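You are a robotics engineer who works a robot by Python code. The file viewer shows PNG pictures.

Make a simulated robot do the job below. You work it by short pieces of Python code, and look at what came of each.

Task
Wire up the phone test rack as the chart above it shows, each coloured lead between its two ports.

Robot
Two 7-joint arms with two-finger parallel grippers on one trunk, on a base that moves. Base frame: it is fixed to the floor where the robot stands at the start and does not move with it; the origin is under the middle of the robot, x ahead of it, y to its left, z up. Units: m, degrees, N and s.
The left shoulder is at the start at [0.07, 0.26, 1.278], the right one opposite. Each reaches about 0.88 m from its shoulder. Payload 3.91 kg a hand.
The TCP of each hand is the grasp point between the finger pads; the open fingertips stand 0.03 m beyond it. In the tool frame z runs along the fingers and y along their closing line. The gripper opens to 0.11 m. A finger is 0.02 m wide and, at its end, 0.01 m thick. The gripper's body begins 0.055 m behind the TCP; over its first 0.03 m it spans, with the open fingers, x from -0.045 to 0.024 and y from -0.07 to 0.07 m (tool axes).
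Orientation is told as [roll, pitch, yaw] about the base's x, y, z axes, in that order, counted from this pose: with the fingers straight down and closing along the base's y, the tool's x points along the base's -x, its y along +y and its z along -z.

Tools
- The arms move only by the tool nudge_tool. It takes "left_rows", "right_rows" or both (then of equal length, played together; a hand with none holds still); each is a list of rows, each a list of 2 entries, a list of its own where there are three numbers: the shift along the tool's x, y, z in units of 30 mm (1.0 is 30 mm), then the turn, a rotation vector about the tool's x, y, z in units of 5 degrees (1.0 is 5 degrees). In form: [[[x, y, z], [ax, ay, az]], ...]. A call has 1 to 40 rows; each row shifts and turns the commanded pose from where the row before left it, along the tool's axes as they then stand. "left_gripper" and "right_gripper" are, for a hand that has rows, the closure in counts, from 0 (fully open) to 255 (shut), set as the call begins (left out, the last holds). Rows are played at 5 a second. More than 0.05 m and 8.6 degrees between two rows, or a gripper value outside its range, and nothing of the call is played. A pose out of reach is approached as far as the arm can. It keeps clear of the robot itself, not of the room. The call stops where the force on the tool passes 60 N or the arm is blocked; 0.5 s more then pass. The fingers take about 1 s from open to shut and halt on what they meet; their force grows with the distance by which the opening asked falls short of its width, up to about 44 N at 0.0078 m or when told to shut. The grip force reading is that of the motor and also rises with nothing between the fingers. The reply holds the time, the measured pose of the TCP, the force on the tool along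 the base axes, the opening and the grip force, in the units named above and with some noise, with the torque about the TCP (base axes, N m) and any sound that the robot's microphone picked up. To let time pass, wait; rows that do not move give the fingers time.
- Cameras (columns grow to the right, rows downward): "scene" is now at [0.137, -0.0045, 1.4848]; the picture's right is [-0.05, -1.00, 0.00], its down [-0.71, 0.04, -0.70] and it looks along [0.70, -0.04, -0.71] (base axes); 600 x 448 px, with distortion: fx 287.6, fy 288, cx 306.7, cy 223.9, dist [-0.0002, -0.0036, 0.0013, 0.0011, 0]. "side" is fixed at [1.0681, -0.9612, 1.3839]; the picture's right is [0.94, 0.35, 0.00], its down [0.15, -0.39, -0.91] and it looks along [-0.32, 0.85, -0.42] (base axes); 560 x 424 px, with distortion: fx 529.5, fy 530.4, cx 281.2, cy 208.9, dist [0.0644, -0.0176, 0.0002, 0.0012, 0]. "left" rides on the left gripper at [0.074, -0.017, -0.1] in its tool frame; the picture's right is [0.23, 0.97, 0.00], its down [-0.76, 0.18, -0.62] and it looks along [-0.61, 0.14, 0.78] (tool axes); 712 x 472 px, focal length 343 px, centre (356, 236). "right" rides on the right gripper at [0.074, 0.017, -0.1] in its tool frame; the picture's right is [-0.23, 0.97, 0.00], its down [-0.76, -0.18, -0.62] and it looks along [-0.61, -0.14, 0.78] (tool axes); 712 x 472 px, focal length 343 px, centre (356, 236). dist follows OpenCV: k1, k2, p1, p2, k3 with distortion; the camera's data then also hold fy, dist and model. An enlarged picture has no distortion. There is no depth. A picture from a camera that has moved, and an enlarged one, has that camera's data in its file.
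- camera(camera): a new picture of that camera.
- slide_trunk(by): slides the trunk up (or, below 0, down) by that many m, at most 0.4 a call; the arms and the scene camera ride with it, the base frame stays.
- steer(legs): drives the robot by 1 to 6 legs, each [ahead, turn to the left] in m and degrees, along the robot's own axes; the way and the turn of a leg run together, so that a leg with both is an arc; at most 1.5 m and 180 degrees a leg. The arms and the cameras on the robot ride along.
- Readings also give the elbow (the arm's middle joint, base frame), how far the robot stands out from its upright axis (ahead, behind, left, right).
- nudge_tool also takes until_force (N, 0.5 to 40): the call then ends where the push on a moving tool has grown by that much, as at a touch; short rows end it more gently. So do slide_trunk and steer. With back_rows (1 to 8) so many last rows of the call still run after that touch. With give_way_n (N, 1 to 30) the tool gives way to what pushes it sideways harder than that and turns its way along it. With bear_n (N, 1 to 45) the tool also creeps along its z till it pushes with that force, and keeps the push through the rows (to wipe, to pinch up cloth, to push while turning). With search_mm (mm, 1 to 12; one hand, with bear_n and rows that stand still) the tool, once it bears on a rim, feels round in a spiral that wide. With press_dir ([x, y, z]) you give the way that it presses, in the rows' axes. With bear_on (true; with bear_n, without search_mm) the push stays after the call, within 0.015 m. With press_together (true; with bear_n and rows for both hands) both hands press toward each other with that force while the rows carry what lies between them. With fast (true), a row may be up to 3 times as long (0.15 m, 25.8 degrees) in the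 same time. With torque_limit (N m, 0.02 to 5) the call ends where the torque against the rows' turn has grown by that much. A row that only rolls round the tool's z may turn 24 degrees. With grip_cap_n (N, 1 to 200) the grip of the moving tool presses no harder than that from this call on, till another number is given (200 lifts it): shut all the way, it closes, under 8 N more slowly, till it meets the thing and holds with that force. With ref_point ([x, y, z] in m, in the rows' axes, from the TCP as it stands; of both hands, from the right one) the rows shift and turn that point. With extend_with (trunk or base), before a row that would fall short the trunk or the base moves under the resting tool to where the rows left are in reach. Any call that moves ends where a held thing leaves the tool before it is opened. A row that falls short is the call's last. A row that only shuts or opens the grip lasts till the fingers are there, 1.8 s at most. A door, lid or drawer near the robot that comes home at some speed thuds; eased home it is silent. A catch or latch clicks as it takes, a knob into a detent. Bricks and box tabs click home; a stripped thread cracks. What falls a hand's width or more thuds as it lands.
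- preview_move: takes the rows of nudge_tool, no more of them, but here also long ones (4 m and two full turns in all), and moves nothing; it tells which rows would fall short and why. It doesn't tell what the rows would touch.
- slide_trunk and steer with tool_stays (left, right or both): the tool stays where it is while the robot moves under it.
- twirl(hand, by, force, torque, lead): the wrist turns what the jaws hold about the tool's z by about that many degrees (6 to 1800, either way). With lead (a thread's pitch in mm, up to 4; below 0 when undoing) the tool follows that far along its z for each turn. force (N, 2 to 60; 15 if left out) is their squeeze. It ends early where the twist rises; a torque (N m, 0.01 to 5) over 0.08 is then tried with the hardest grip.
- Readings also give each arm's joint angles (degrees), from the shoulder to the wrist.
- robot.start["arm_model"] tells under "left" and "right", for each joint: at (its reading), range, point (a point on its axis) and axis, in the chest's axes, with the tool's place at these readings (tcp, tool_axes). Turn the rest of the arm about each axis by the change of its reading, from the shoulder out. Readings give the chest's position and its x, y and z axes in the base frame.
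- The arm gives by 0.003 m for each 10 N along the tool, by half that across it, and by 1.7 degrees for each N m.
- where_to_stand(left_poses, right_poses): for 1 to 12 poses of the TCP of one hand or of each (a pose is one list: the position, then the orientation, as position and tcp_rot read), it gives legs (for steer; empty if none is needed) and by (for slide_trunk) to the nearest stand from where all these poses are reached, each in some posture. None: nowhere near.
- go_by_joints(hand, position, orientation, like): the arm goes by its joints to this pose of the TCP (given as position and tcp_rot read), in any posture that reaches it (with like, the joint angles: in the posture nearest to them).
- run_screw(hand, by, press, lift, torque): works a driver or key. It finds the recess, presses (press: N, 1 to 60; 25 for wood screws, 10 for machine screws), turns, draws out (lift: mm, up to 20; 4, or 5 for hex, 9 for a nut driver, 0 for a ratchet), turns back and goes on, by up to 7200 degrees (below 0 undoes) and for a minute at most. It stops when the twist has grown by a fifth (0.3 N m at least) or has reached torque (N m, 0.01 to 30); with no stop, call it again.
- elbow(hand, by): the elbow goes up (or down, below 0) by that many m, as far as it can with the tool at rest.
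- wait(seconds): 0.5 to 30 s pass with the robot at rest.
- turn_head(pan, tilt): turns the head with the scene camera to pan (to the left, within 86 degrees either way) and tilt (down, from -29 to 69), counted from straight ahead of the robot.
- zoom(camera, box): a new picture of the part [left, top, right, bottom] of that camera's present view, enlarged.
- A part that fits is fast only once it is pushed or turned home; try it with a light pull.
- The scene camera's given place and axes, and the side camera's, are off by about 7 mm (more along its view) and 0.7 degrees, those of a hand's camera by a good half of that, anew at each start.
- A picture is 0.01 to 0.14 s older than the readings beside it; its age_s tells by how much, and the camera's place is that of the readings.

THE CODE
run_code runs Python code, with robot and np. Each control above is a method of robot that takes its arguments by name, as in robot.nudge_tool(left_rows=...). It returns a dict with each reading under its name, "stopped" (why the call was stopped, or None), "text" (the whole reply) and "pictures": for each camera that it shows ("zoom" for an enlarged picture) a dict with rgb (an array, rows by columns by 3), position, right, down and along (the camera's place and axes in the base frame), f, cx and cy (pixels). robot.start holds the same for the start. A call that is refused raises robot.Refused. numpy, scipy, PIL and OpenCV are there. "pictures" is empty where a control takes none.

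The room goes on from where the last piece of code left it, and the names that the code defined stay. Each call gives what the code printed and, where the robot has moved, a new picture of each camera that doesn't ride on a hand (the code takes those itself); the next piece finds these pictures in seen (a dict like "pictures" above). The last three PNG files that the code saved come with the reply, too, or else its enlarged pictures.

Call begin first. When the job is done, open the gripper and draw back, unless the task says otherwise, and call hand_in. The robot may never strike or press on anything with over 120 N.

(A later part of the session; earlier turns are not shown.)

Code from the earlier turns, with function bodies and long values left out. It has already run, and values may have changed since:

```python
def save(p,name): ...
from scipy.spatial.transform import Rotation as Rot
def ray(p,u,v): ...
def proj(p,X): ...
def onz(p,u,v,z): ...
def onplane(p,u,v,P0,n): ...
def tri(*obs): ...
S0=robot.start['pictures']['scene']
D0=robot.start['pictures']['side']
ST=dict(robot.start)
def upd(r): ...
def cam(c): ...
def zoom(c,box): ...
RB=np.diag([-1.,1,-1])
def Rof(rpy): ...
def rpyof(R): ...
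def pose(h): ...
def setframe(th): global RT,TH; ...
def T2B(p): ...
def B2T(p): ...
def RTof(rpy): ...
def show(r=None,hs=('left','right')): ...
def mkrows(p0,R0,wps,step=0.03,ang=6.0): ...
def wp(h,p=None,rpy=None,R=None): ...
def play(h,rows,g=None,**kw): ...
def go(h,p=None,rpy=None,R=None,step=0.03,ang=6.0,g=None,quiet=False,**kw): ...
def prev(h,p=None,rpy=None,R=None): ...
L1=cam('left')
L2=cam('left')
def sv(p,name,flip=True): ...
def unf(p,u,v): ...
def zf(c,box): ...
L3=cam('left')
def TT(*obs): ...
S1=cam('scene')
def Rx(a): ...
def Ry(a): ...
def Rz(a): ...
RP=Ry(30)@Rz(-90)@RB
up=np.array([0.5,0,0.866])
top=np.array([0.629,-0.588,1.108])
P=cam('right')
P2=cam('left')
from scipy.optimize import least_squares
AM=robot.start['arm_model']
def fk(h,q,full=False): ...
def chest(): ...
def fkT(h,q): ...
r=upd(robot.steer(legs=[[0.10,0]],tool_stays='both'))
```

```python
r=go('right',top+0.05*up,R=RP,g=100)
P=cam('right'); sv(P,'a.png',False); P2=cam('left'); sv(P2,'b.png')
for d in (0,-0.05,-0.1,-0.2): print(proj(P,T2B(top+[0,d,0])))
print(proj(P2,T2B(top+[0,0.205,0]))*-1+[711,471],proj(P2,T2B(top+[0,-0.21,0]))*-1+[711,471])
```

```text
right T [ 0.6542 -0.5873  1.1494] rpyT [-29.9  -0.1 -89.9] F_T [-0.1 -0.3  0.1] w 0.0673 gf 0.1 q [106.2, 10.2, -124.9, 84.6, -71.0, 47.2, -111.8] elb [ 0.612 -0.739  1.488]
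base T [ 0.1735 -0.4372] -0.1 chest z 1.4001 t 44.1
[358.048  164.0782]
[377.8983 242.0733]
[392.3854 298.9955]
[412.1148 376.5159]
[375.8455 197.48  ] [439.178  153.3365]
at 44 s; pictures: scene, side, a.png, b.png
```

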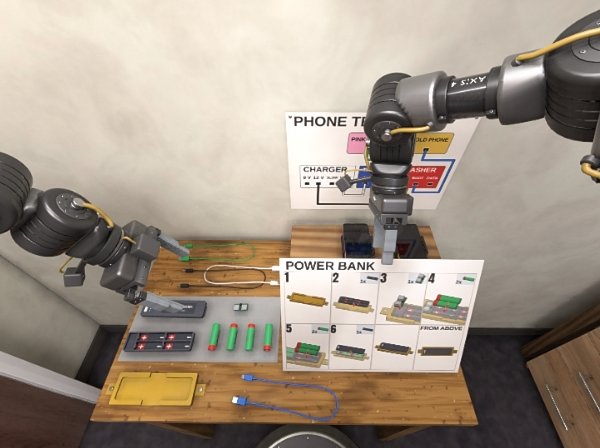

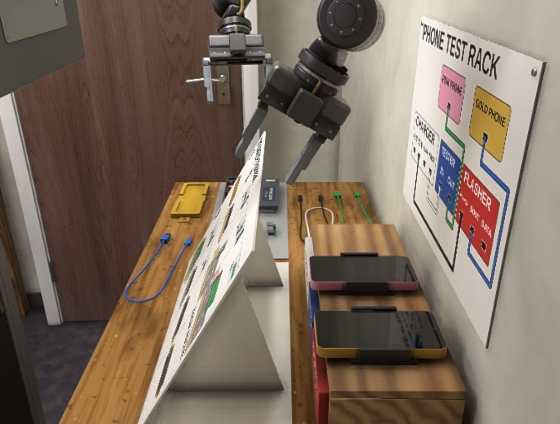

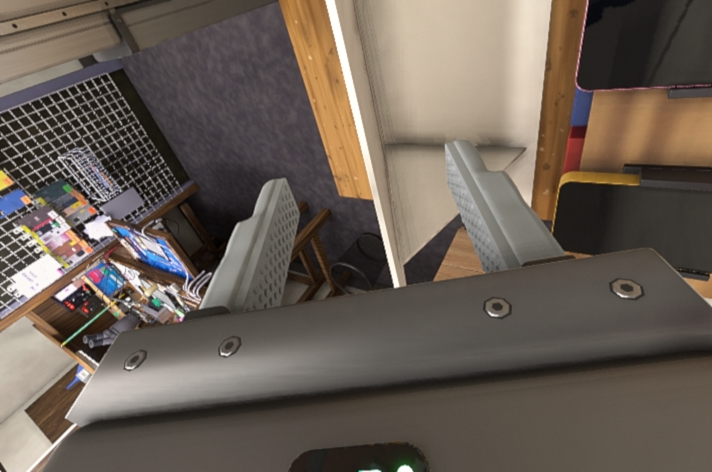

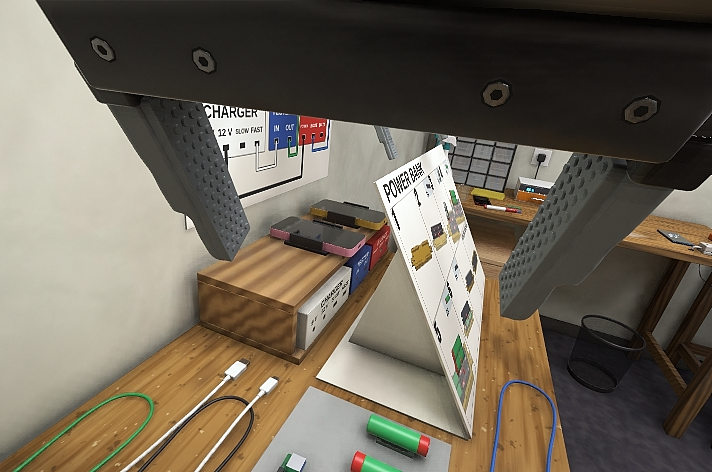

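```python
nrm=np.array([0.866,0,-0.5])
gp=top+0.003*nrm-0.015*up
r=go('right',gp,R=RP,until_force=5)
P=cam('right'); sv(P,'a.png',False)
def still(h,n=3,g=None,**kw):
    r=play(h,[[[0,0,0],[0,0,0]]]*n,g,**kw); return r
r=still('right',5,g=225); show(r,['right'])
P=cam('right'); sv(P,'b.png',False)
```

```text
right T [ 0.6232 -0.5882  1.094 ] rpyT [-29.9   0.1 -90. ] F_T [ 0.2 -0.1 -1. ] w 0.0673 gf 0.1 q [99.8, 13.3, -123.0, 91.0, -66.8, 38.1, -105.7] elb [ 0.616 -0.763  1.448]
base T [ 0.1735 -0.4372] -0.1 chest z 1.4001 t 47.0
right T [ 0.6235 -0.5878  1.0938] rpyT [-30.1   0.2 -90. ] F_T [-0.6 -0.6  0.3] w 0.0126 gf 0.0 q [99.8, 13.2, -123.0, 90.8, -66.8, 38.2, -105.8] elb [ 0.621 -0.758  1.448]
base T [ 0.1735 -0.4372] -0.1 chest z 1.4001 t 48.8
at 49 s; pictures: scene, side, a.png, b.png
```

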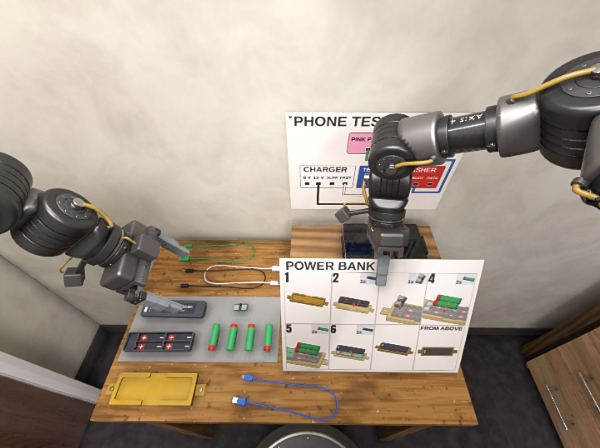

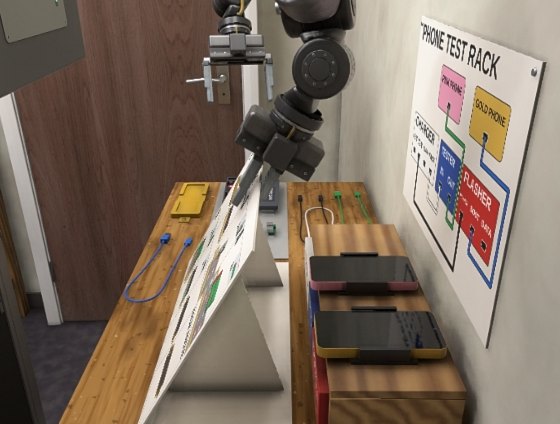

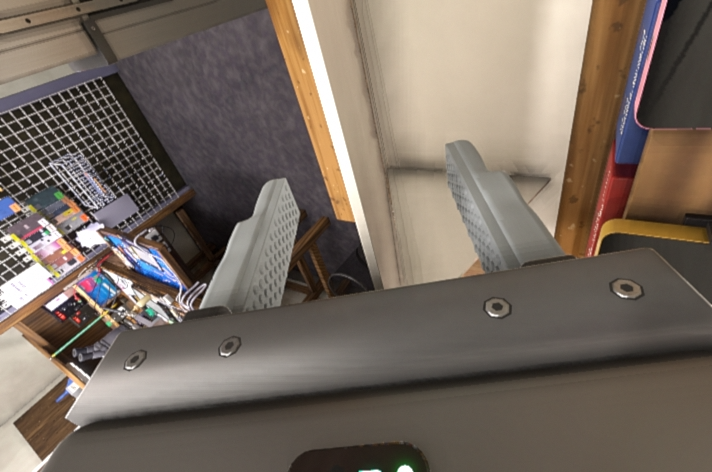

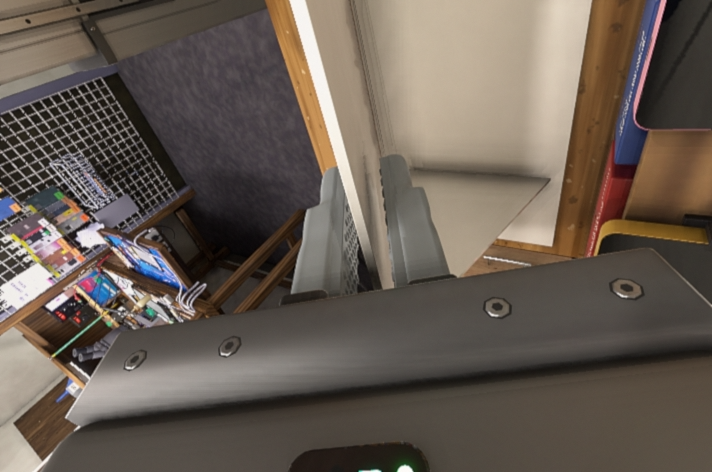

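```python
S2=cam('scene'); D2=cam('side')
r=play('right',[[[0,-0.002/0.03,0],[0,0,0]]]); show(r,['right'])
r=still('right',5,g=255,grip_cap_n=20); show(r,['right']); print(r['text'])
P=cam('right'); sv(P,'b.png',False)
```

```text
right T [ 0.6225 -0.5893  1.0942] rpyT [-29.8   0.1 -90. ] F_T [-0.2 -0.6  0.4] w 0.0126 gf 0.1 q [99.9, 13.4, -122.9, 91.2, -66.9, 38.1, -105.7] elb [ 0.619 -0.761  1.447]
base T [ 0.1735 -0.4372] -0.1 chest z 1.4001 t 49.3
right T [ 0.6228 -0.5892  1.0939] rpyT [-30.    0.2 -89.9] F_T [ 1.5 -0.2  0.3] w 0.0027 gf 21.7 q [99.9, 13.3, -122.9, 91.1, -66.9, 38.1, -105.7] elb [ 0.615 -0.761  1.448]
base T [ 0.1735 -0.4372] -0.1 chest z 1.4013 t 51.0
time: 51.0
left_position: [0.606, 0.0318, 1.1479]
left_tcp_rot: [-0.5, -30.0, -59.2]
left_wrist_force: [0.2, -0.6, -0.7]
left_mean force: [0.09, -0.24, 0.25]
left_torque: [0.03, 0.04, 0.0]
left_gripper_width: 0.1103
left_gripper_force: 0.0
left_joint angles: [108.6, 61.8, -121.6, 132.1, -43.9, 3.6, 77.5]
left_elbow: [0.3608, 0.2904, 1.4498]
right_position: [0.7897, -0.3338, 1.0939]
right_tcp_rot: [-30.0, 0.2, -69.4]
right_wrist_force: [1.5, 0.4, 0.3]
right_mean force: [0.52, 0.03, -0.06]
right_torque: [-0.02, 0.02, 0.01]
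right_gripper_width: 0.0027
right_gripper_force: 21.7
right_joint angles: [99.9, 13.3, -122.9, 91.1, -66.9, 38.1, -105.7]
right_elbow: [0.8427, -0.4977, 1.4485]
right joints allow a turn about the tool's z of: [280.0, -80.0]
trunk travel left (down, up): [-0.91, 0.03]
robot x, y, heading: [0.3156, -0.3488, 20.4]
stands out: [0.603, 0.284, 0.656, 0.398]
chest position: [0.3181, -0.3493, 1.4013]
chest axes: [[0.9362, 0.3516, -0.0003], [-0.3516, 0.9362, -0.0001], [0.0003, 0.0002, 1.0]]
head pan, tilt: [0.1, 49.9]
at 51 s; pictures: scene, side, b.png
```

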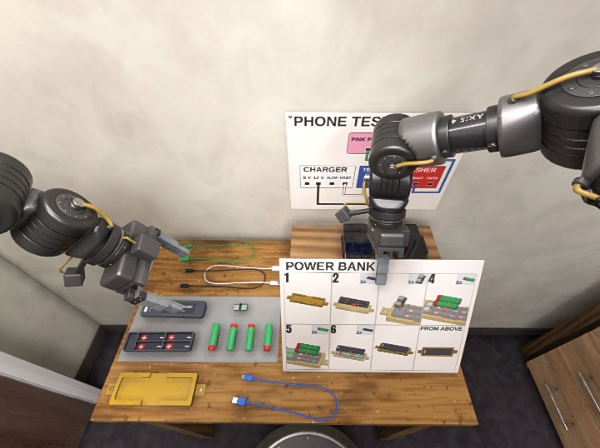

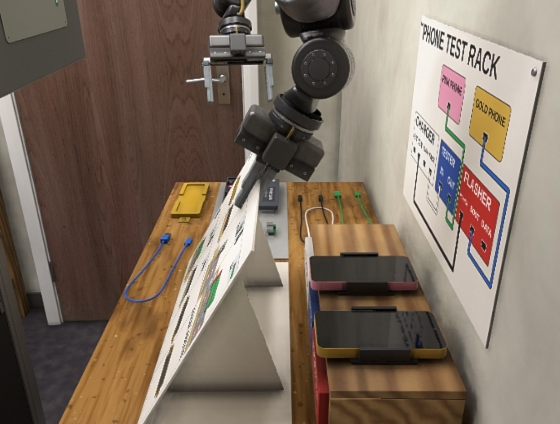

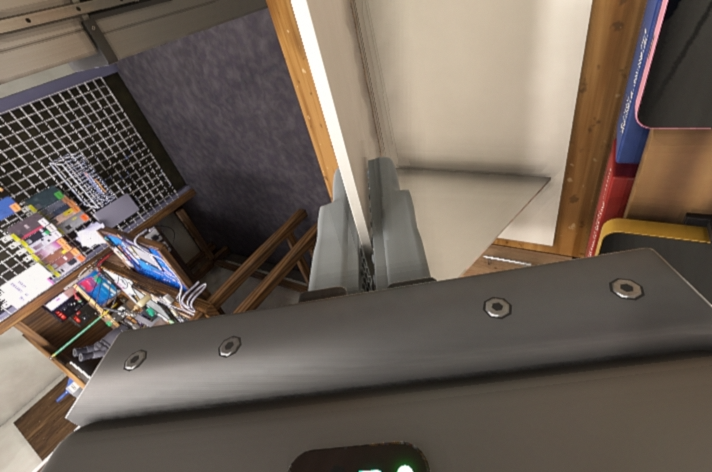

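```python
PLAC_GRIP=(B2T(pose('right')[0]).copy(),RT.T@pose('right')[1])
print(PLAC_GRIP)
def Fm(h,n=4):
    r=still(h,n); return B2T(r[h+'_mean force']),B2T(r[h+'_torque'])
p=B2T(pose('right')[0])
r=go('right',p+[0,0,0.012],step=0.001,until_force=7)
print(r['text'][:200]); print(Fm('right'))
save(zoom('side',[120,260,340,424]),'a.png')
P=cam('right'); sv(P,'b.png',False)
```

```text
(array([ 0.6228, -0.5892,  1.0939]), array([[-0.0017,  0.866 , -0.5   ],
       [ 1.    ,  0.0033,  0.0022],
       [ 0.0035, -0.5   , -0.866 ]]))
right T [ 0.6237 -0.5888  1.1084] rpyT [-29.9   0.2 -89.9] F_T [ 1.3  0.  -2.8] w 0.0027 gf 21.8 q [101.3, 13.7, -122.3, 91.9, -67.7, 39.2, -105.5] elb [ 0.615 -0.767  1.456]
base T [ 0.1735 -0.4372] -0.1 chest z 1.4013 t 53.7
time: 53.7
left_position: [0.606, 0.032, 1.1478]
left_tcp_rot: [-0.6, -30.0, -59.2]
left_wrist_force: [-0.3, 0.1, -0.1]
left_torque: [-0.02, -0.03, -0.04]
left_gripper_width: 0.1103
left_gripper_force
(array([-0.1318, -0.4952, -2.44  ]), array([ 0.0259, -0.1592,  0.    ]))
at 55 s; pictures: scene, side, a.png, b.png
```

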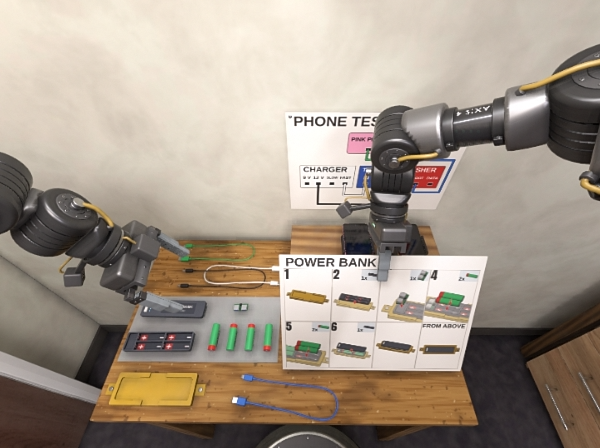

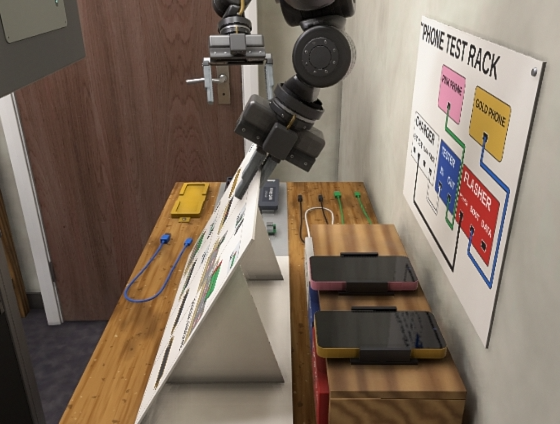

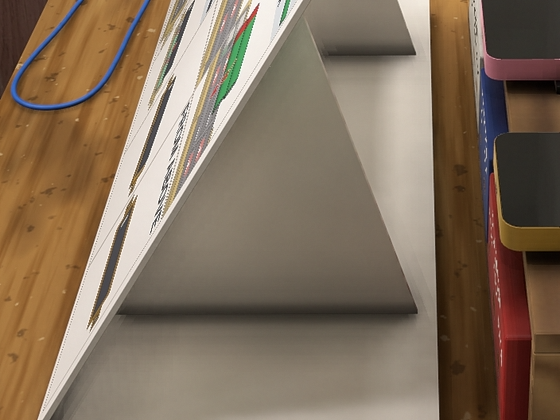

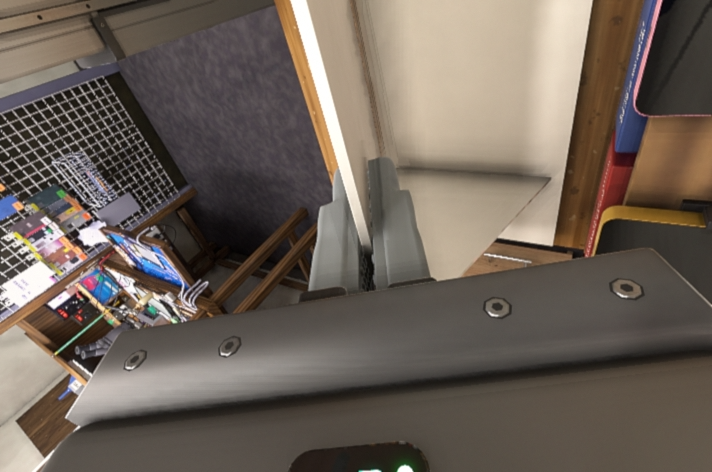

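```python
r=still('right',2,g=255,grip_cap_n=32)
p=B2T(pose('right')[0])
r=go('right',p+[-0.03,0,0.09],step=0.01)
r=go('left',[0.58,-0.15,1.25],[0,0,-45])
r=upd(robot.steer(legs=[[-0.35,0]])); show(r)
r=upd(robot.turn_head(pan=-70,tilt=35))
```

```text
right T [ 0.5923 -0.589   1.1981] rpyT [-30.2   0.2 -89.9] F_T [ 0.   0.  -3.4] w 0.0027 gf 26.0 q [111.0, 18.0, -116.1, 103.6, -70.6, 45.0, -98.0] elb [ 0.596 -0.788  1.519]
base T [ 0.1735 -0.4372] -0.1 chest z 1.3995 t 57.5
left T [ 0.5806 -0.1511  1.2503] rpyT [ -0.1  -0.2 -45.1] F_T [ 0.  -0.2 -0.5] w 0.1103 gf 0.0 q [130.0, 43.2, -120.3, 132.8, -69.7, 19.7, 130.4] elb [0.48  0.061 1.578]
base T [ 0.1735 -0.4372] -0.1 chest z 1.3988 t 59.5
left T [ 0.2303 -0.1491  1.2489] rpyT [ -0.1  -0.1 -45. ] F_T [-0.2  0.6 -0.5] w 0.1103 gf 0.1 q [130.0, 43.1, -120.3, 132.8, -69.7, 19.7, 130.3] elb [0.126 0.063 1.576]
right T [ 0.2457 -0.5889  1.1975] rpyT [-30.4   0.2 -89.9] F_T [-0.1 -0.2 -3.3] w 0.0027 gf 26.5 q [110.9, 18.0, -116.2, 103.5, -70.6, 44.9, -98.0] elb [ 0.241 -0.79   1.517]
base T [-0.1794 -0.4416] 0.2 chest z 1.3993 t 61.9
at 64 s; pictures: scene, side
```

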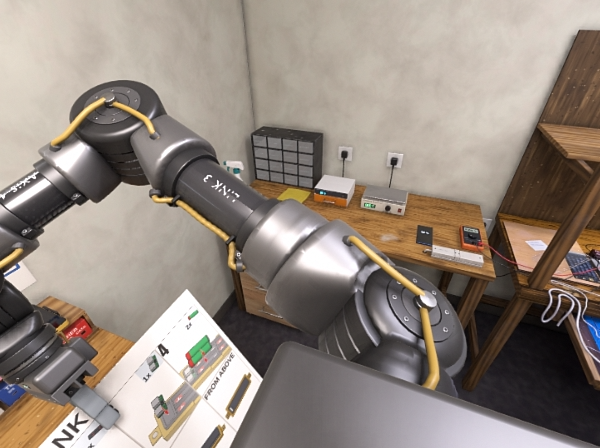

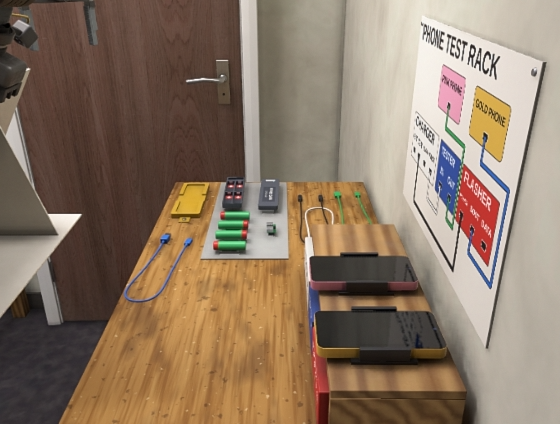

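```python
SA=seen['scene']
r=upd(robot.steer(legs=[[0,-90]])); show(r)
r=upd(robot.turn_head(pan=10,tilt=28))
SB=cam('scene')
save(zoom('scene',[150,120,450,340]),'a.png')
```

```text
left T [ 0.1133 -0.8453  1.2494] rpyT [  -0.1   -0.2 -135.1] F_T [-0.9 -0.9 -0.5] w 0.1103 gf 0.1 q [129.9, 43.2, -120.2, 132.8, -69.7, 19.6, 130.2] elb [ 0.327 -0.745  1.579]
right T [-0.3258 -0.8583  1.1982] rpyT [ -30.2    0.2 -179.6] F_T [-0.2 -0.7 -3.4] w 0.0027 gf 26.1 q [110.9, 18.0, -116.2, 103.5, -70.6, 44.8, -98.0] elb [-0.524 -0.858  1.518]
base T [-0.1798 -0.4418] -89.9 chest z 1.3999 t 68.2
at 70 s; pictures: scene, side, a.png
```

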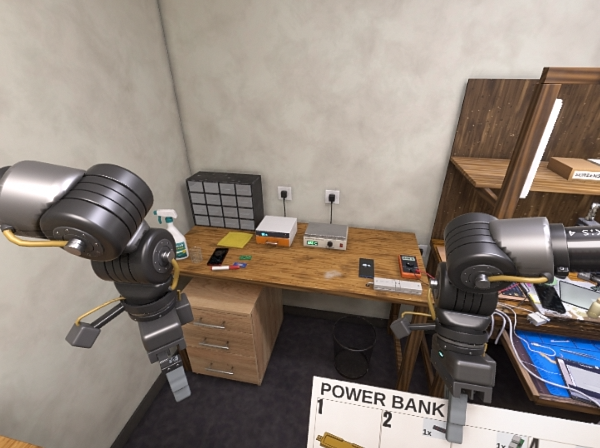

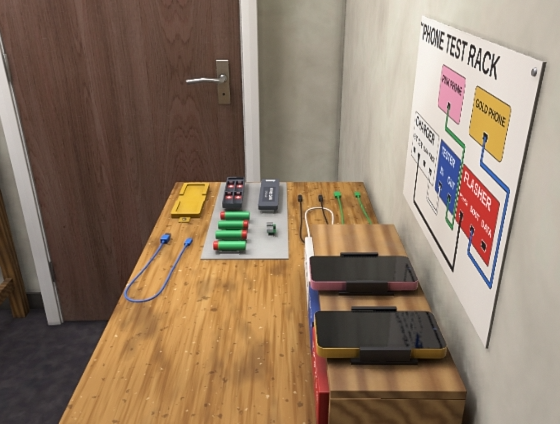

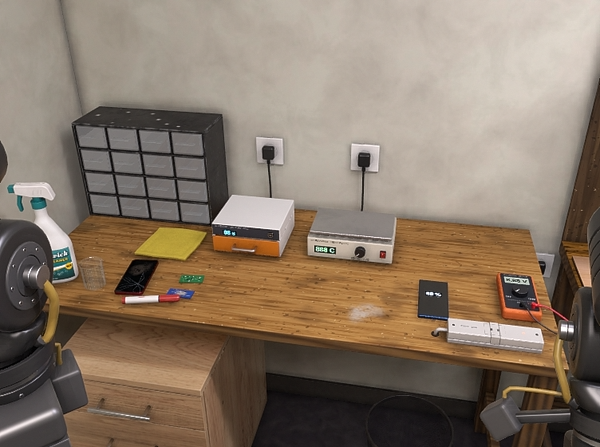

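```python
r=upd(robot.steer(legs=[[0,25],[0.45,0],[0,-25]])); show(r)
r=upd(robot.turn_head(pan=0,tilt=35))
SC=cam('scene')
ZC=zoom('scene',[150,120,450,340]);save(ZC,'a.png')
```

```text
left T [ 0.3077 -1.2567  1.2484] rpyT [  -0.1   -0.3 -135. ] F_T [-0.2  0.2  0.6] w 0.1103 gf 0.0 q [129.9, 43.3, -120.2, 132.9, -69.8, 19.6, 130.3] elb [ 0.519 -1.153  1.577]
right T [-0.1314 -1.2729  1.1988] rpyT [ -30.2    0.2 -179.6] F_T [-0.6 -0.4 -2.4] w 0.0027 gf 26.1 q [110.8, 17.9, -116.2, 103.4, -70.6, 44.9, -98.1] elb [-0.332 -1.275  1.521]
base T [ 0.0126 -0.8529] -89.6 chest z 1.3993 t 76.2
at 77 s; pictures: scene, side, a.png
```

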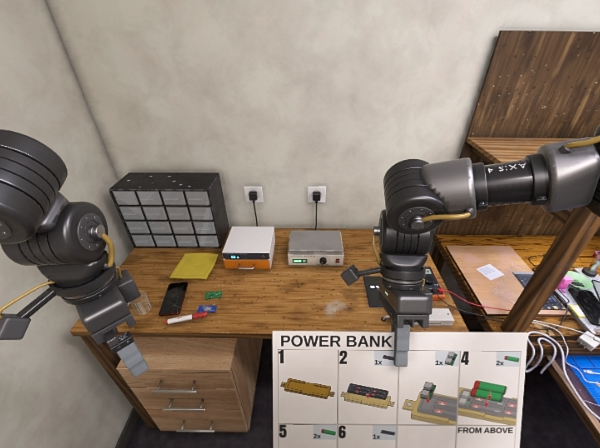

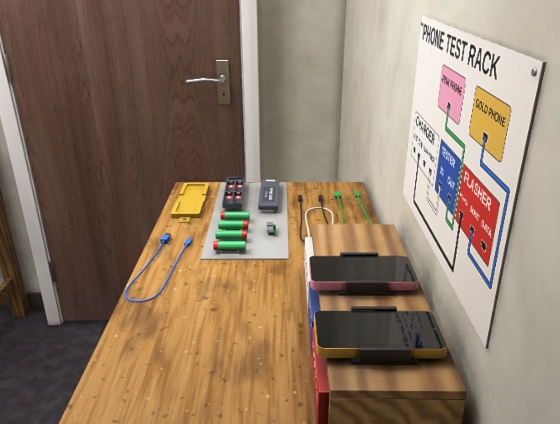

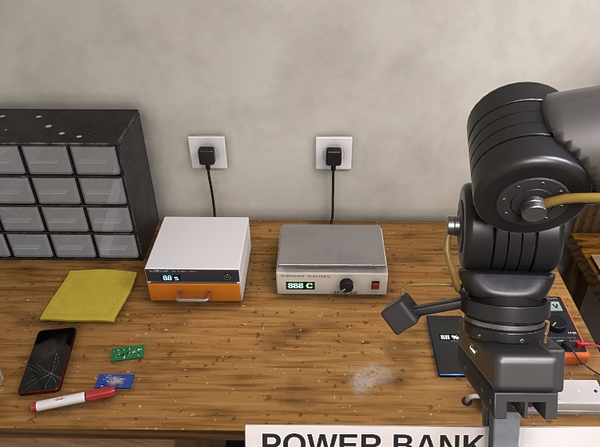

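```python
print('stain',TT((SB,333,273),(SC,336,309)))
print('green pcb',TT((SB,245.5,257),(SC,213.5,295)))
print('marker tip',TT((SB,211,268),(SC,166,322)))
X,_=TT((SB,245.5,257),(SC,213.5,295))
zb=X[2]
for nm,(u,v) in dict(blue=(135,380),heater=(277,294),heaterR=(387,295),uv=(243,301),phoneNL=(438,377),phoneFL=(428,317),cablehook=(464,402),edge=(200,426),edge2=(20,423)).items(): print(nm,B2T(onz(ZC,u,v,zb)))
```

```text
stain (array([-0.0832, -1.6457,  0.8166]), [0.0039, 0.0039])
green pcb (array([ 0.3625, -1.7117,  0.8062]), [0.001, 0.001])
marker tip (array([ 0.4892, -1.5934,  0.808 ]), [0.0006, 0.0006])
blue [ 0.3342 -1.6511  0.8062]
heater [ 0.0985 -1.8705  0.8062]
heaterR [-0.1281 -1.8689  0.8062]
uv [ 0.1664 -1.8495  0.8062]
phoneNL [-0.1974 -1.6608  0.8062]
phoneFL [-0.2026 -1.8068  0.8062]
cablehook [-0.2323 -1.6089  0.8062]
edge [ 0.205  -1.5602  0.8062]
edge2 [ 0.499  -1.564   0.8062]
at 77 s; pictures: none, as the robot has not moved
```

```python
r=upd(robot.steer(legs=[[0,8],[0.41,0],[0,-8.4]])); show(r)
RQ=Rz(-90)@Ry(30)@Rz(-90)@RB
prev('right',[0.07,-1.735,1.17],R=RQ)
r=go('right',[0.07,-1.735,1.17],R=RQ,step=0.015)
r=upd(robot.turn_head(pan=0,tilt=50))
P=cam('right'); sv(P,'a.png'); P2=cam('left'); sv(P2,'b.png')
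```

```text
left T [ 0.364  -1.6789  1.2495] rpyT [   0.1    0.  -135.2] F_T [-0.9 -1.   0.7] w 0.1103 gf 0.0 q [129.8, 43.2, -120.0, 132.9, -69.9, 19.6, 130.3] elb [ 0.578 -1.577  1.577]
right T [-0.0734 -1.6938  1.1974] rpyT [-30.2   0.4 179.9] F_T [ 0.1 -0.4 -3. ] w 0.0027 gf 26.2 q [110.8, 17.9, -116.2, 103.3, -70.7, 44.9, -98.2] elb [-0.273 -1.692  1.519]
base T [ 0.0809 -1.2727] -90.2 chest z 1.3999 t 81.8
every row is in reach
right T [ 0.0692 -1.7336  1.1717] rpyT [-30.1  -0.3 179.8] F_T [-0.1 -0.5 -2.5] w 0.0027 gf 26.3 q [106.0, -6.0, -119.0, 75.5, -70.1, 52.6, -101.1] elb [-0.114 -1.706  1.49 ]
base T [ 0.0809 -1.2727] -90.2 chest z 1.4002 t 85.0
at 86 s; pictures: scene, side, a.png, b.png
```

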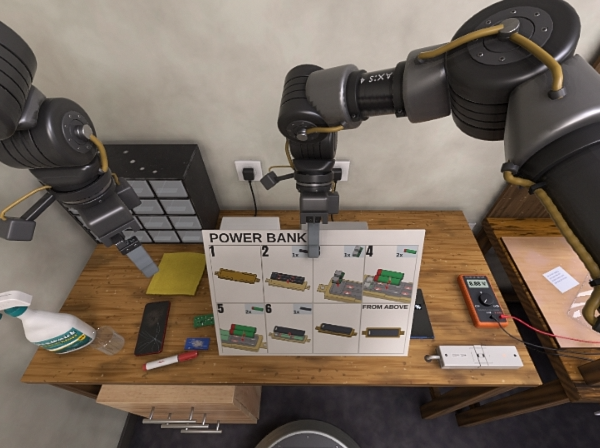

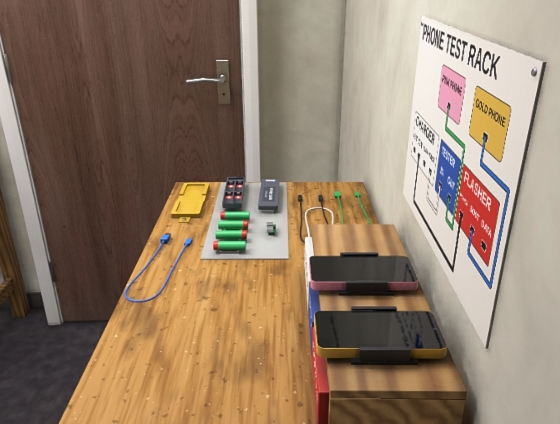

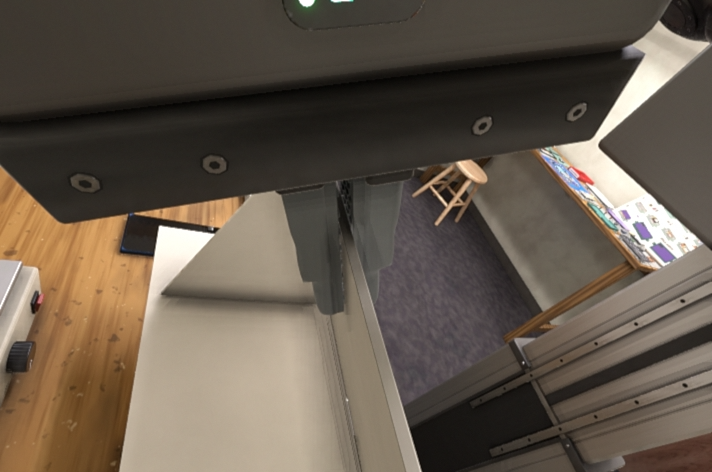

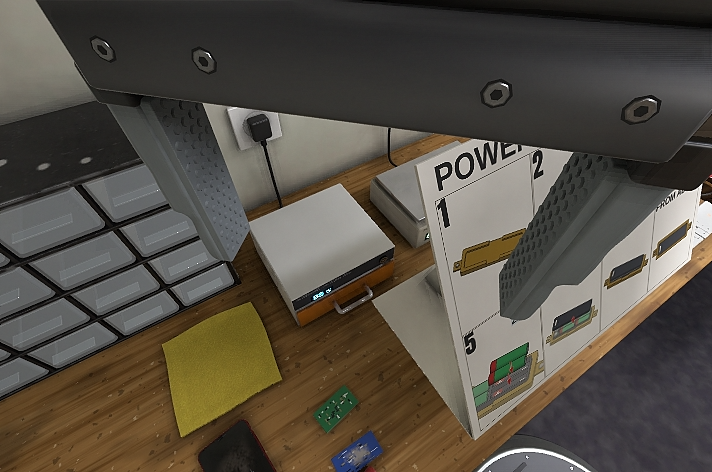

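```python
SD=seen['scene']
print('green pcb',TT((SB,245.5,257),(SC,213.5,295),(SD,203,321)))
r=go('right',[0.06,-1.735,1.075],R=RQ,step=0.01,until_force=3)
P=cam('right'); sv(P,'a.png'); P2=cam('left'); sv(P2,'b.png')
```

```text
green pcb (array([ 0.3668, -1.7162,  0.8025]), [0.0031, 0.0018, 0.0044])
right T [ 0.0631 -1.7361  1.0745] rpyT [-29.9   0.3 180. ] F_T [ 0.4 -0.  -2.4] w 0.0027 gf 26.2 q [96.0, -6.8, -124.1, 71.1, -64.7, 45.8, -102.6] elb [-0.111 -1.716  1.424]
base T [ 0.0809 -1.2727] -90.2 chest z 1.4002 t 90.5
at 91 s; pictures: scene, side, a.png, b.png
```

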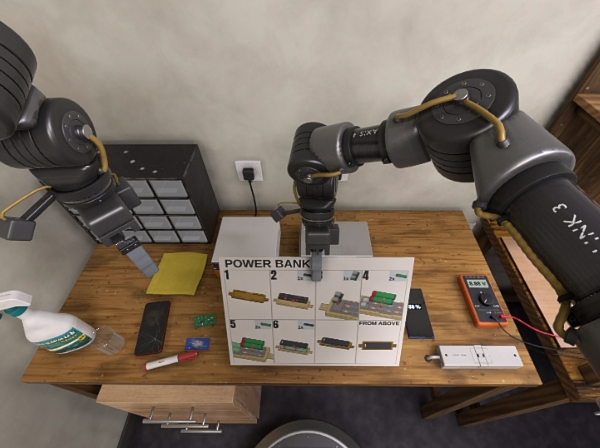

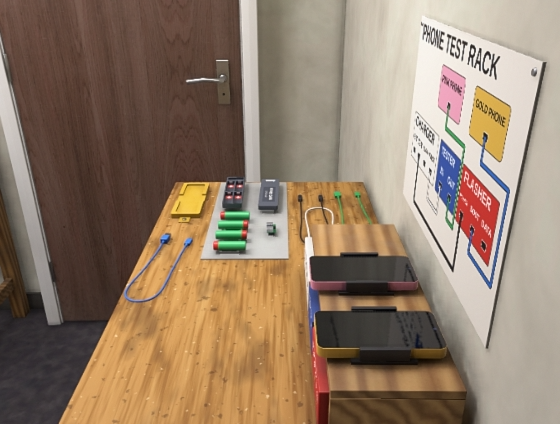

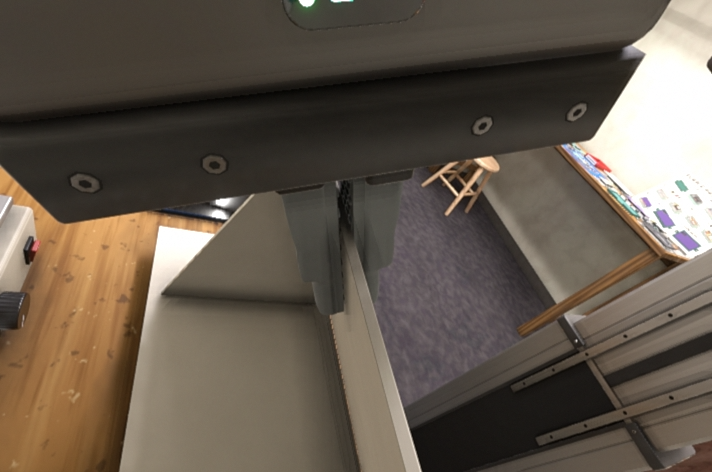

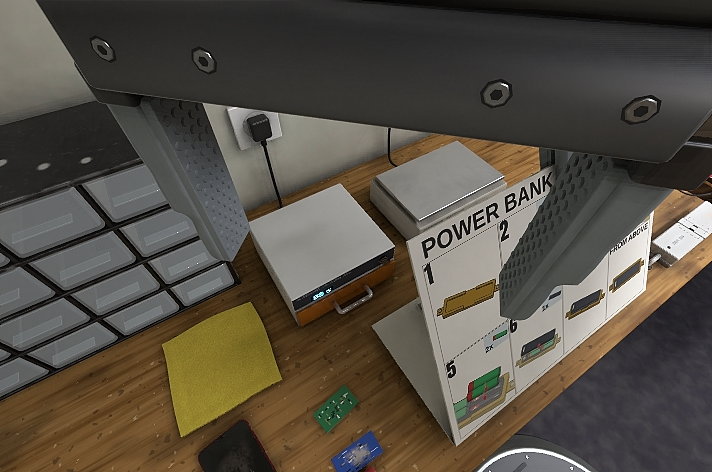

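```python
r=go('right',[0.068,-1.735,1.035],R=RQ,step=0.002,until_force=3)
print(Fm('right')); show(None,['right'])
```

```text
STOPPED: stopped in row 18 (right hand): the force on the tool changed by as much as was asked; the commanded pose now lies on the row's line, as far along as the tool got
right T [ 0.0642 -1.7348  1.0433] rpyT [-30.1   0.  180. ] F_T [-0.6  0.5 -1.9] w 0.0027 gf 26.3 q [92.7, -8.3, -126.3, 68.0, -63.2, 44.9, -103.4] elb [-0.099 -1.715  1.401]
base T [ 0.0809 -1.2727] -90.2 chest z 1.4002 t 94.6
(array([-0.0939,  0.2913, -2.    ]), array([ 0.0026, -0.2786,  0.02  ]))
right T [ 0.0646 -1.7349  1.0436] rpyT [-30.1  -0.1 180. ] F_T [ 1.3 -0.3 -1.6] w 0.0027 gf 26.1 q [92.8, -8.5, -126.4, 67.7, -63.3, 45.1, -103.5] elb [-0.101 -1.714  1.401]
base T [ 0.0809 -1.2727] -90.2 chest z 1.4002 t 95.5
at 96 s; pictures: scene, side
```

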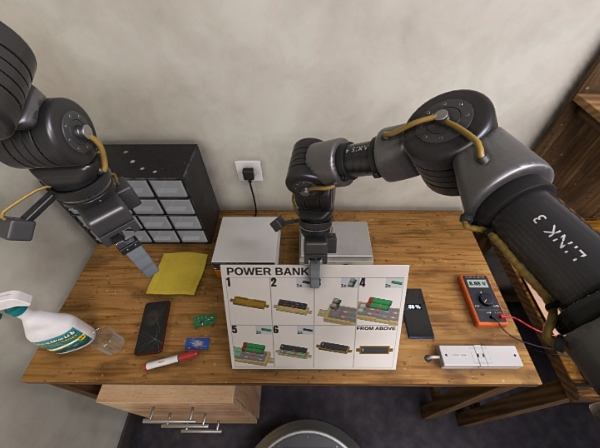

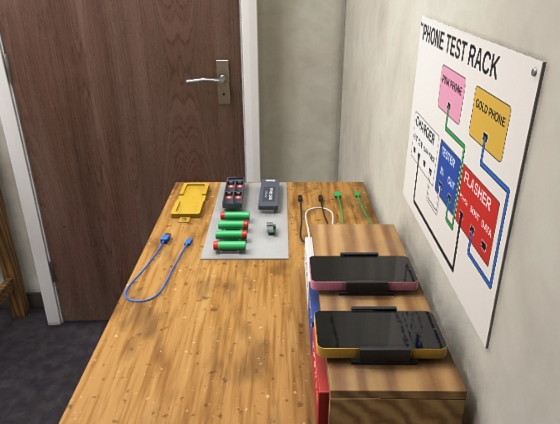

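```python
def dT(h,d,n=1,g=None,**kw):
    p,R=pose(h); v=R.T@T2B(d)/0.03/n
    return play(h,[[list(map(float,v)),[0,0,0]]]*n,g,**kw)
for i in range(4):
    r=dT('right',[0,0,-0.0007]); F,M=Fm('right'); print(F,M,B2T(pose('right')[0]))
    if F[2]>-0.3: break
```

```text
[-0.1734  0.1929 -1.56  ] [ 0.0003 -0.2563  0.01  ] [ 0.0646 -1.735   1.0436]
[-0.3543 -0.348  -0.87  ] [-0.0149 -0.3254 -0.08  ] [ 0.0639 -1.7345  1.0432]
[-0.4466 -0.5377  2.11  ] [ 0.4357 -0.291   0.09  ] [ 0.0633 -1.7348  1.0438]
at 99 s; pictures: scene, side
```

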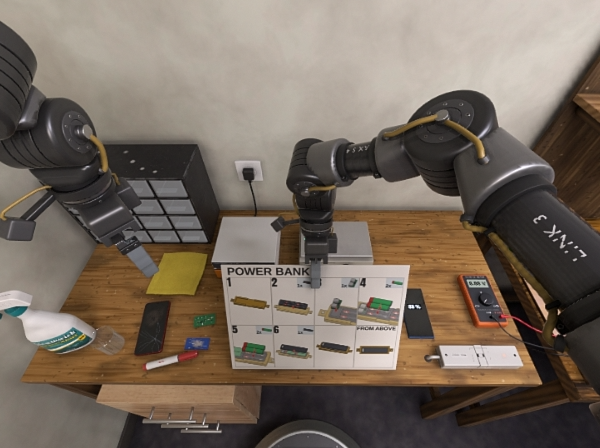

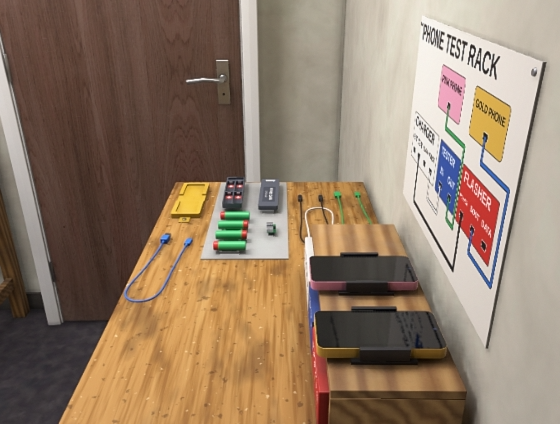

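```python
PARK=(B2T(pose('right')[0]).copy(),RT.T@pose('right')[1],list(ST['robot x, y, heading']))
r=still('right',4,g=140); show(r,['right'])
r=play('right',[[[0,0,-0.5],[0,0,0]]]*6); show(r,['right'])
r=go('right',[-0.05,-1.66,1.25],[0,0,-170])
save(cam('scene'),'a.png')
r=upd(robot.steer(legs=[[-0.45,0]])); show(r)
```

```text
right T [ 0.0638 -1.7352  1.0437] rpyT [-29.9  -0.1 180. ] F_T [-0.1  1.   0.1] w 0.0493 gf 0.0 q [92.7, -8.5, -126.6, 67.6, -63.2, 45.2, -103.8] elb [-0.099 -1.712  1.402]
base T [ 0.0809 -1.2727] -90.2 chest z 1.3998 t 101.3
right T [ 0.0682 -1.7789  1.122 ] rpyT [ -29.9    0.  -179.7] F_T [-0.3 -0.1 -0.7] w 0.0493 gf 0.0 q [101.5, -13.2, -133.2, 58.9, -65.7, 60.9, -110.8] elb [-0.077 -1.701  1.45 ]
base T [ 0.0809 -1.2727] -90.2 chest z 1.3998 t 102.9
right T [-0.0531 -1.6585  1.2487] rpyT [  -0.2    0.  -170.7] F_T [ 0.2 -0.4  0.1] w 0.0493 gf 0.1 q [121.9, 20.1, -105.3, 131.6, -67.3, 20.0, -78.0] elb [-0.283 -1.654  1.586]
base T [ 0.0809 -1.2727] -90.2 chest z 1.3998 t 105.1
left T [ 0.3672 -1.2313  1.2484] rpyT [  -0.1   -0.2 -135.2] F_T [-0.9 -0.2  0.4] w 0.1103 gf 0.1 q [129.8, 43.3, -120.0, 132.9, -69.9, 19.6, 130.3] elb [ 0.578 -1.13   1.578]
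right T [-0.0538 -1.2141  1.2483] rpyT [  -0.1   -0.2 -170.1] F_T [ 0.4  0.3 -0.5] w 0.0493 gf 0.1 q [121.9, 20.1, -105.3, 131.7, -67.3, 19.9, -78.4] elb [-0.283 -1.21   1.586]
base T [ 0.0793 -0.8252] -90.0 chest z 1.4001 t 108.0
at 108 s; pictures: scene, side, a.png
```

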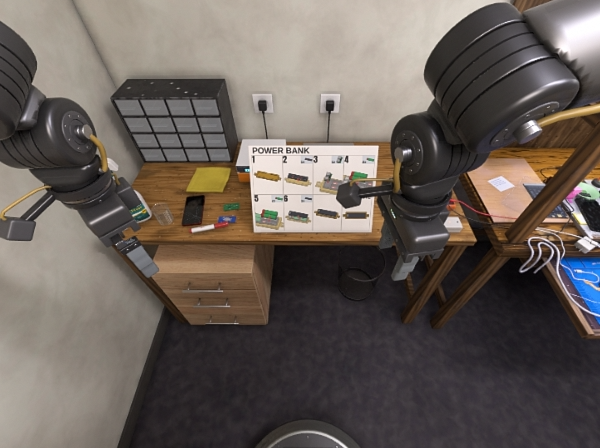

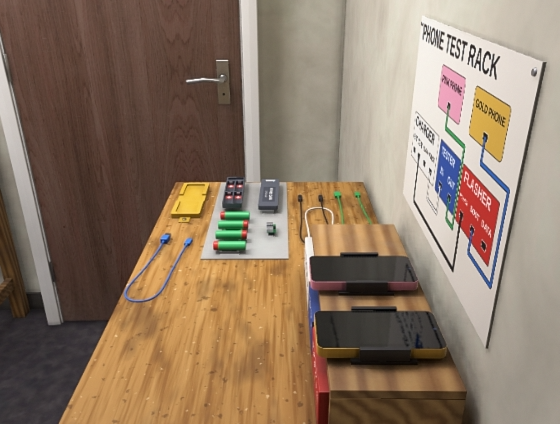

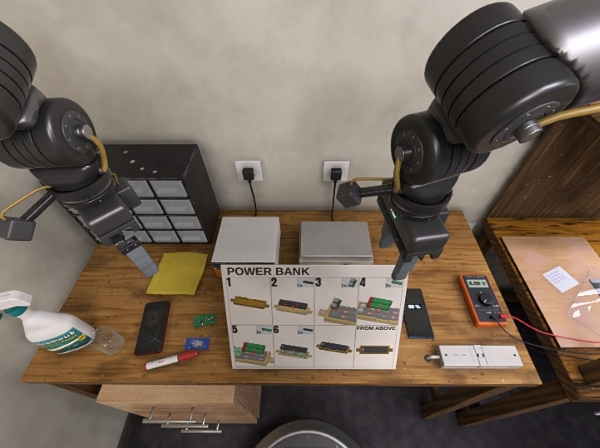

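```python
r=upd(robot.steer(legs=[[0,4],[-0.39,0],[0,86],[0.12,0]])); show(r)
r=upd(robot.turn_head(pan=0,tilt=52))
r=go('right',[0.45,-0.75,1.22],[0,0,-30])
S3=cam('scene')
save(zoom('scene',[270,190,450,320]),'a.png')
save(zoom('scene',[160,200,320,320]),'b.png')
```

```text
left T [ 0.5803 -0.1556  1.2494] rpyT [  0.1  -0.3 -46.3] F_T [-0.9 -0.   0.8] w 0.1103 gf 0.2 q [129.7, 43.3, -119.9, 132.8, -70.0, 19.7, 130.2] elb [0.486 0.057 1.572]
right T [ 0.5527 -0.5743  1.2499] rpyT [  0.2  -0.2 -81.1] F_T [-0.1 -0.4  0.7] w 0.0493 gf 0.0 q [121.9, 20.0, -105.2, 131.6, -67.4, 19.9, -78.4] elb [ 0.551 -0.802  1.584]
base T [ 0.1726 -0.4367] -1.0 chest z 1.3997 t 116.2
right T [ 0.5134 -0.6443  1.2372] rpyT [  0.   -0.2 -60.3] F_T [ 0.7 -0.7 -0.4] w 0.0493 gf 0.0 q [146.9, 13.7, -146.4, 143.8, -28.7, 11.5, -103.2] elb [ 0.465 -0.775  1.697]
base T [ 0.1725 -0.4367] -1.0 chest z 1.4008 t 118.7
at 119 s; pictures: scene, side, a.png, b.png
```

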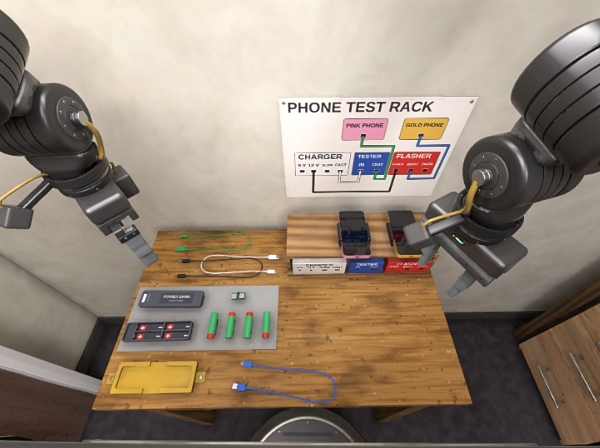

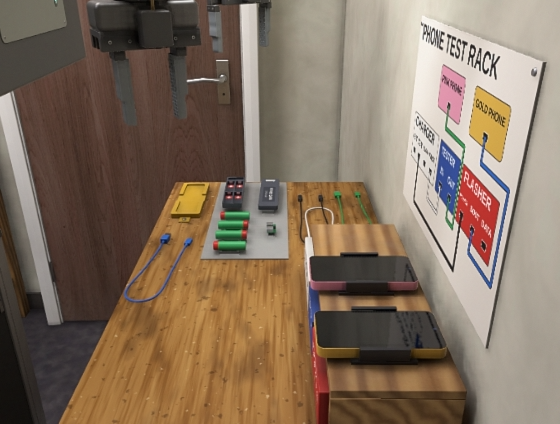

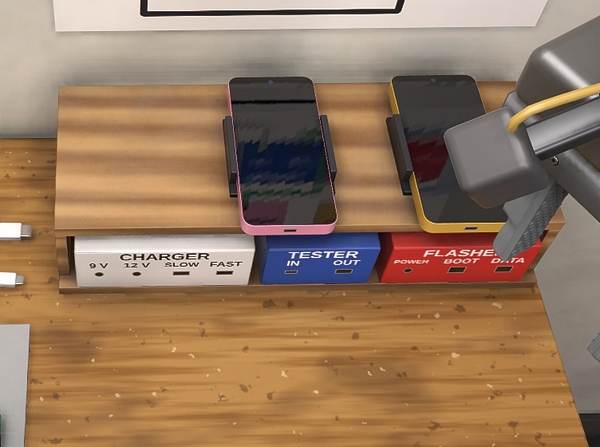

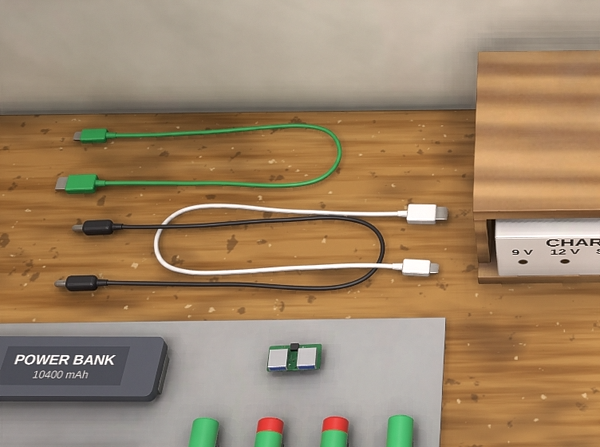

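```python
print(r['text'][:300])
r=go('right',[0.58,-0.80,1.20],[0,0,-50])
print(r['text'][:200])
r=upd(robot.slide_trunk(by=-0.08)); show(r)
prev('left',[0.60,-0.48,0.96],[0,-35,-10])
```

```text
time: 118.7
left_position: [0.601, 0.0571, 1.2484]
left_tcp_rot: [0.0, -0.2, -25.8]
left_wrist_force: [0.0, -0.1, 0.2]
left_torque: [0.0, -0.01, 0.02]
left_gripper_width: 0.1103
left_gripper_force: 0.0
left_joint angles: [129.8, 43.3, -119.9, 132.8, -70.0, 19.7, 130.2]
left_elbow: [0.4355, 0.2233, 1
right T [ 0.581  -0.7999  1.2019] rpyT [ -0.1   0.  -50.1] F_T [-0.5  1.6 -0.6] w 0.0493 gf 0.1 q [130.6, 50.0, -134.9, 128.4, -65.6, 12.4, -149.8] elb [ 0.443 -0.977  1.554]
base T [ 0.1725 -0.4367] -1.0 chest z 1.4013 t 120.6
time: 120.6
left_position: [0.5992, 0.0583, 1.2497]
left_tcp_rot: [-0.2, -0.4, -25.8]
left_wrist_force: [-0.1, -0.1, 0.5]
left_torque: [0.02, -0.01, 0.03]
left_gripper_width: 0.1103
left_gripper_force
left T [ 0.5831 -0.1554  1.1708] rpyT [ -0.1  -0.4 -46.3] F_T [ 0.4 -0.8 -0.8] w 0.1103 gf 0.0 q [129.8, 43.3, -119.9, 132.8, -70.1, 19.7, 130.2] elb [0.485 0.06  1.497]
right T [ 0.578  -0.8009  1.1213] rpyT [  0.    0.  -50.1] F_T [-0.7 -0.8 -0.8] w 0.0493 gf 0.0 q [130.7, 50.1, -134.5, 128.6, -66.0, 12.5, -149.6] elb [ 0.442 -0.979  1.471]
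base T [ 0.1725 -0.4367] -1.0 chest z 1.3205 t 122.2
left hand would fall short: row 4, 5, 6, 7, 8 (row 4: joint 7 at its end (1 is at the shoulder); short by 0.019 m and 3.0 degrees; another posture of the arm reaches the last pose; with extend_with the robot looks for a place from which the rows are in reach)
at 122 s; pictures: scene, side
```

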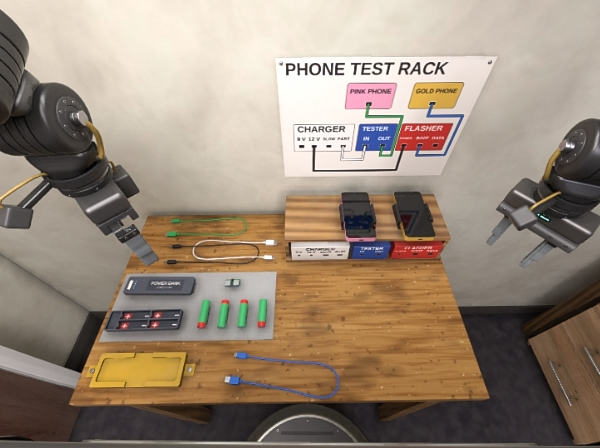

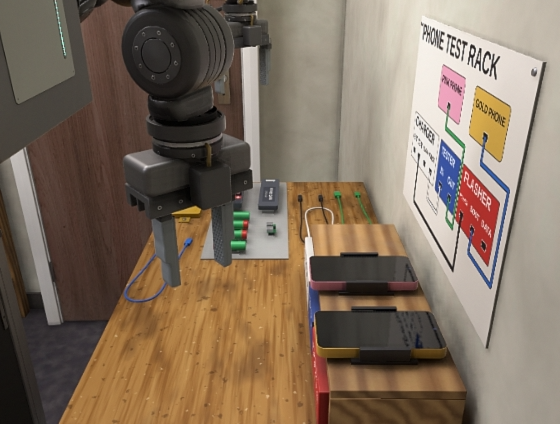

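```python
def ik(h,p,R,q0=None,w=0.002):
    q0=np.array(ST[h+'_joint angles'] if q0 is None else q0,float)
    rg=np.array(AM[h]['range'],float)
    q0=np.clip(q0,rg[:,0]+2.01,rg[:,1]-2.01)
    def f(q):
        pp,RR,_=fkT(h,q)
        return np.concatenate([(pp-p)*10,Rot.from_matrix(RR.T@R).as_rotvec()*2,w*np.radians(q-q0)])
    s=least_squares(f,q0,bounds=(rg[:,0]+2,rg[:,1]-2))
    e=f(s.x); return s.x.round(0),round(np.linalg.norm(e[:3])/10,4),round(np.degrees(np.linalg.norm(e[3:6])/2),2)
for yaw in(-20,-30,-40,-50):
    print(yaw,ik('left',np.array([0.62,-0.50,0.93]),Rof([0,-42,yaw])))
r=go('left',[0.58,-0.40,1.05],[0,-25,-46])
prev('left',[0.62,-0.50,0.94],[0,-40,-35])
```

```text
-20 (array([ 64.,  -1., -97., 103., -82., -69., 170.]), np.float64(0.0027), np.float64(1.1))
-30 (array([  81.,   -4., -120.,  108.,  -54.,  -58.,  164.]), np.float64(0.0), np.float64(0.0))
-40 (array([  82.,    2., -122.,  110.,  -34.,  -55.,  139.]), np.float64(0.0), np.float64(0.0))
-50 (array([  81.,    7., -122.,  110.,  -23.,  -48.,  119.]), np.float64(0.0), np.float64(0.0))
left T [ 0.5779 -0.3988  1.0473] rpyT [  0.3 -24.6 -46. ] F_T [0.3 0.2 0.6] w 0.1103 gf 0.2 q [103.7, 10.2, -114.6, 133.0, -57.4, -28.1, 161.7] elb [ 0.617 -0.146  1.397]
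base T [ 0.1725 -0.4367] -1.0 chest z 1.3204 t 124.9
every row is in reach
at 125 s; pictures: scene, side
```

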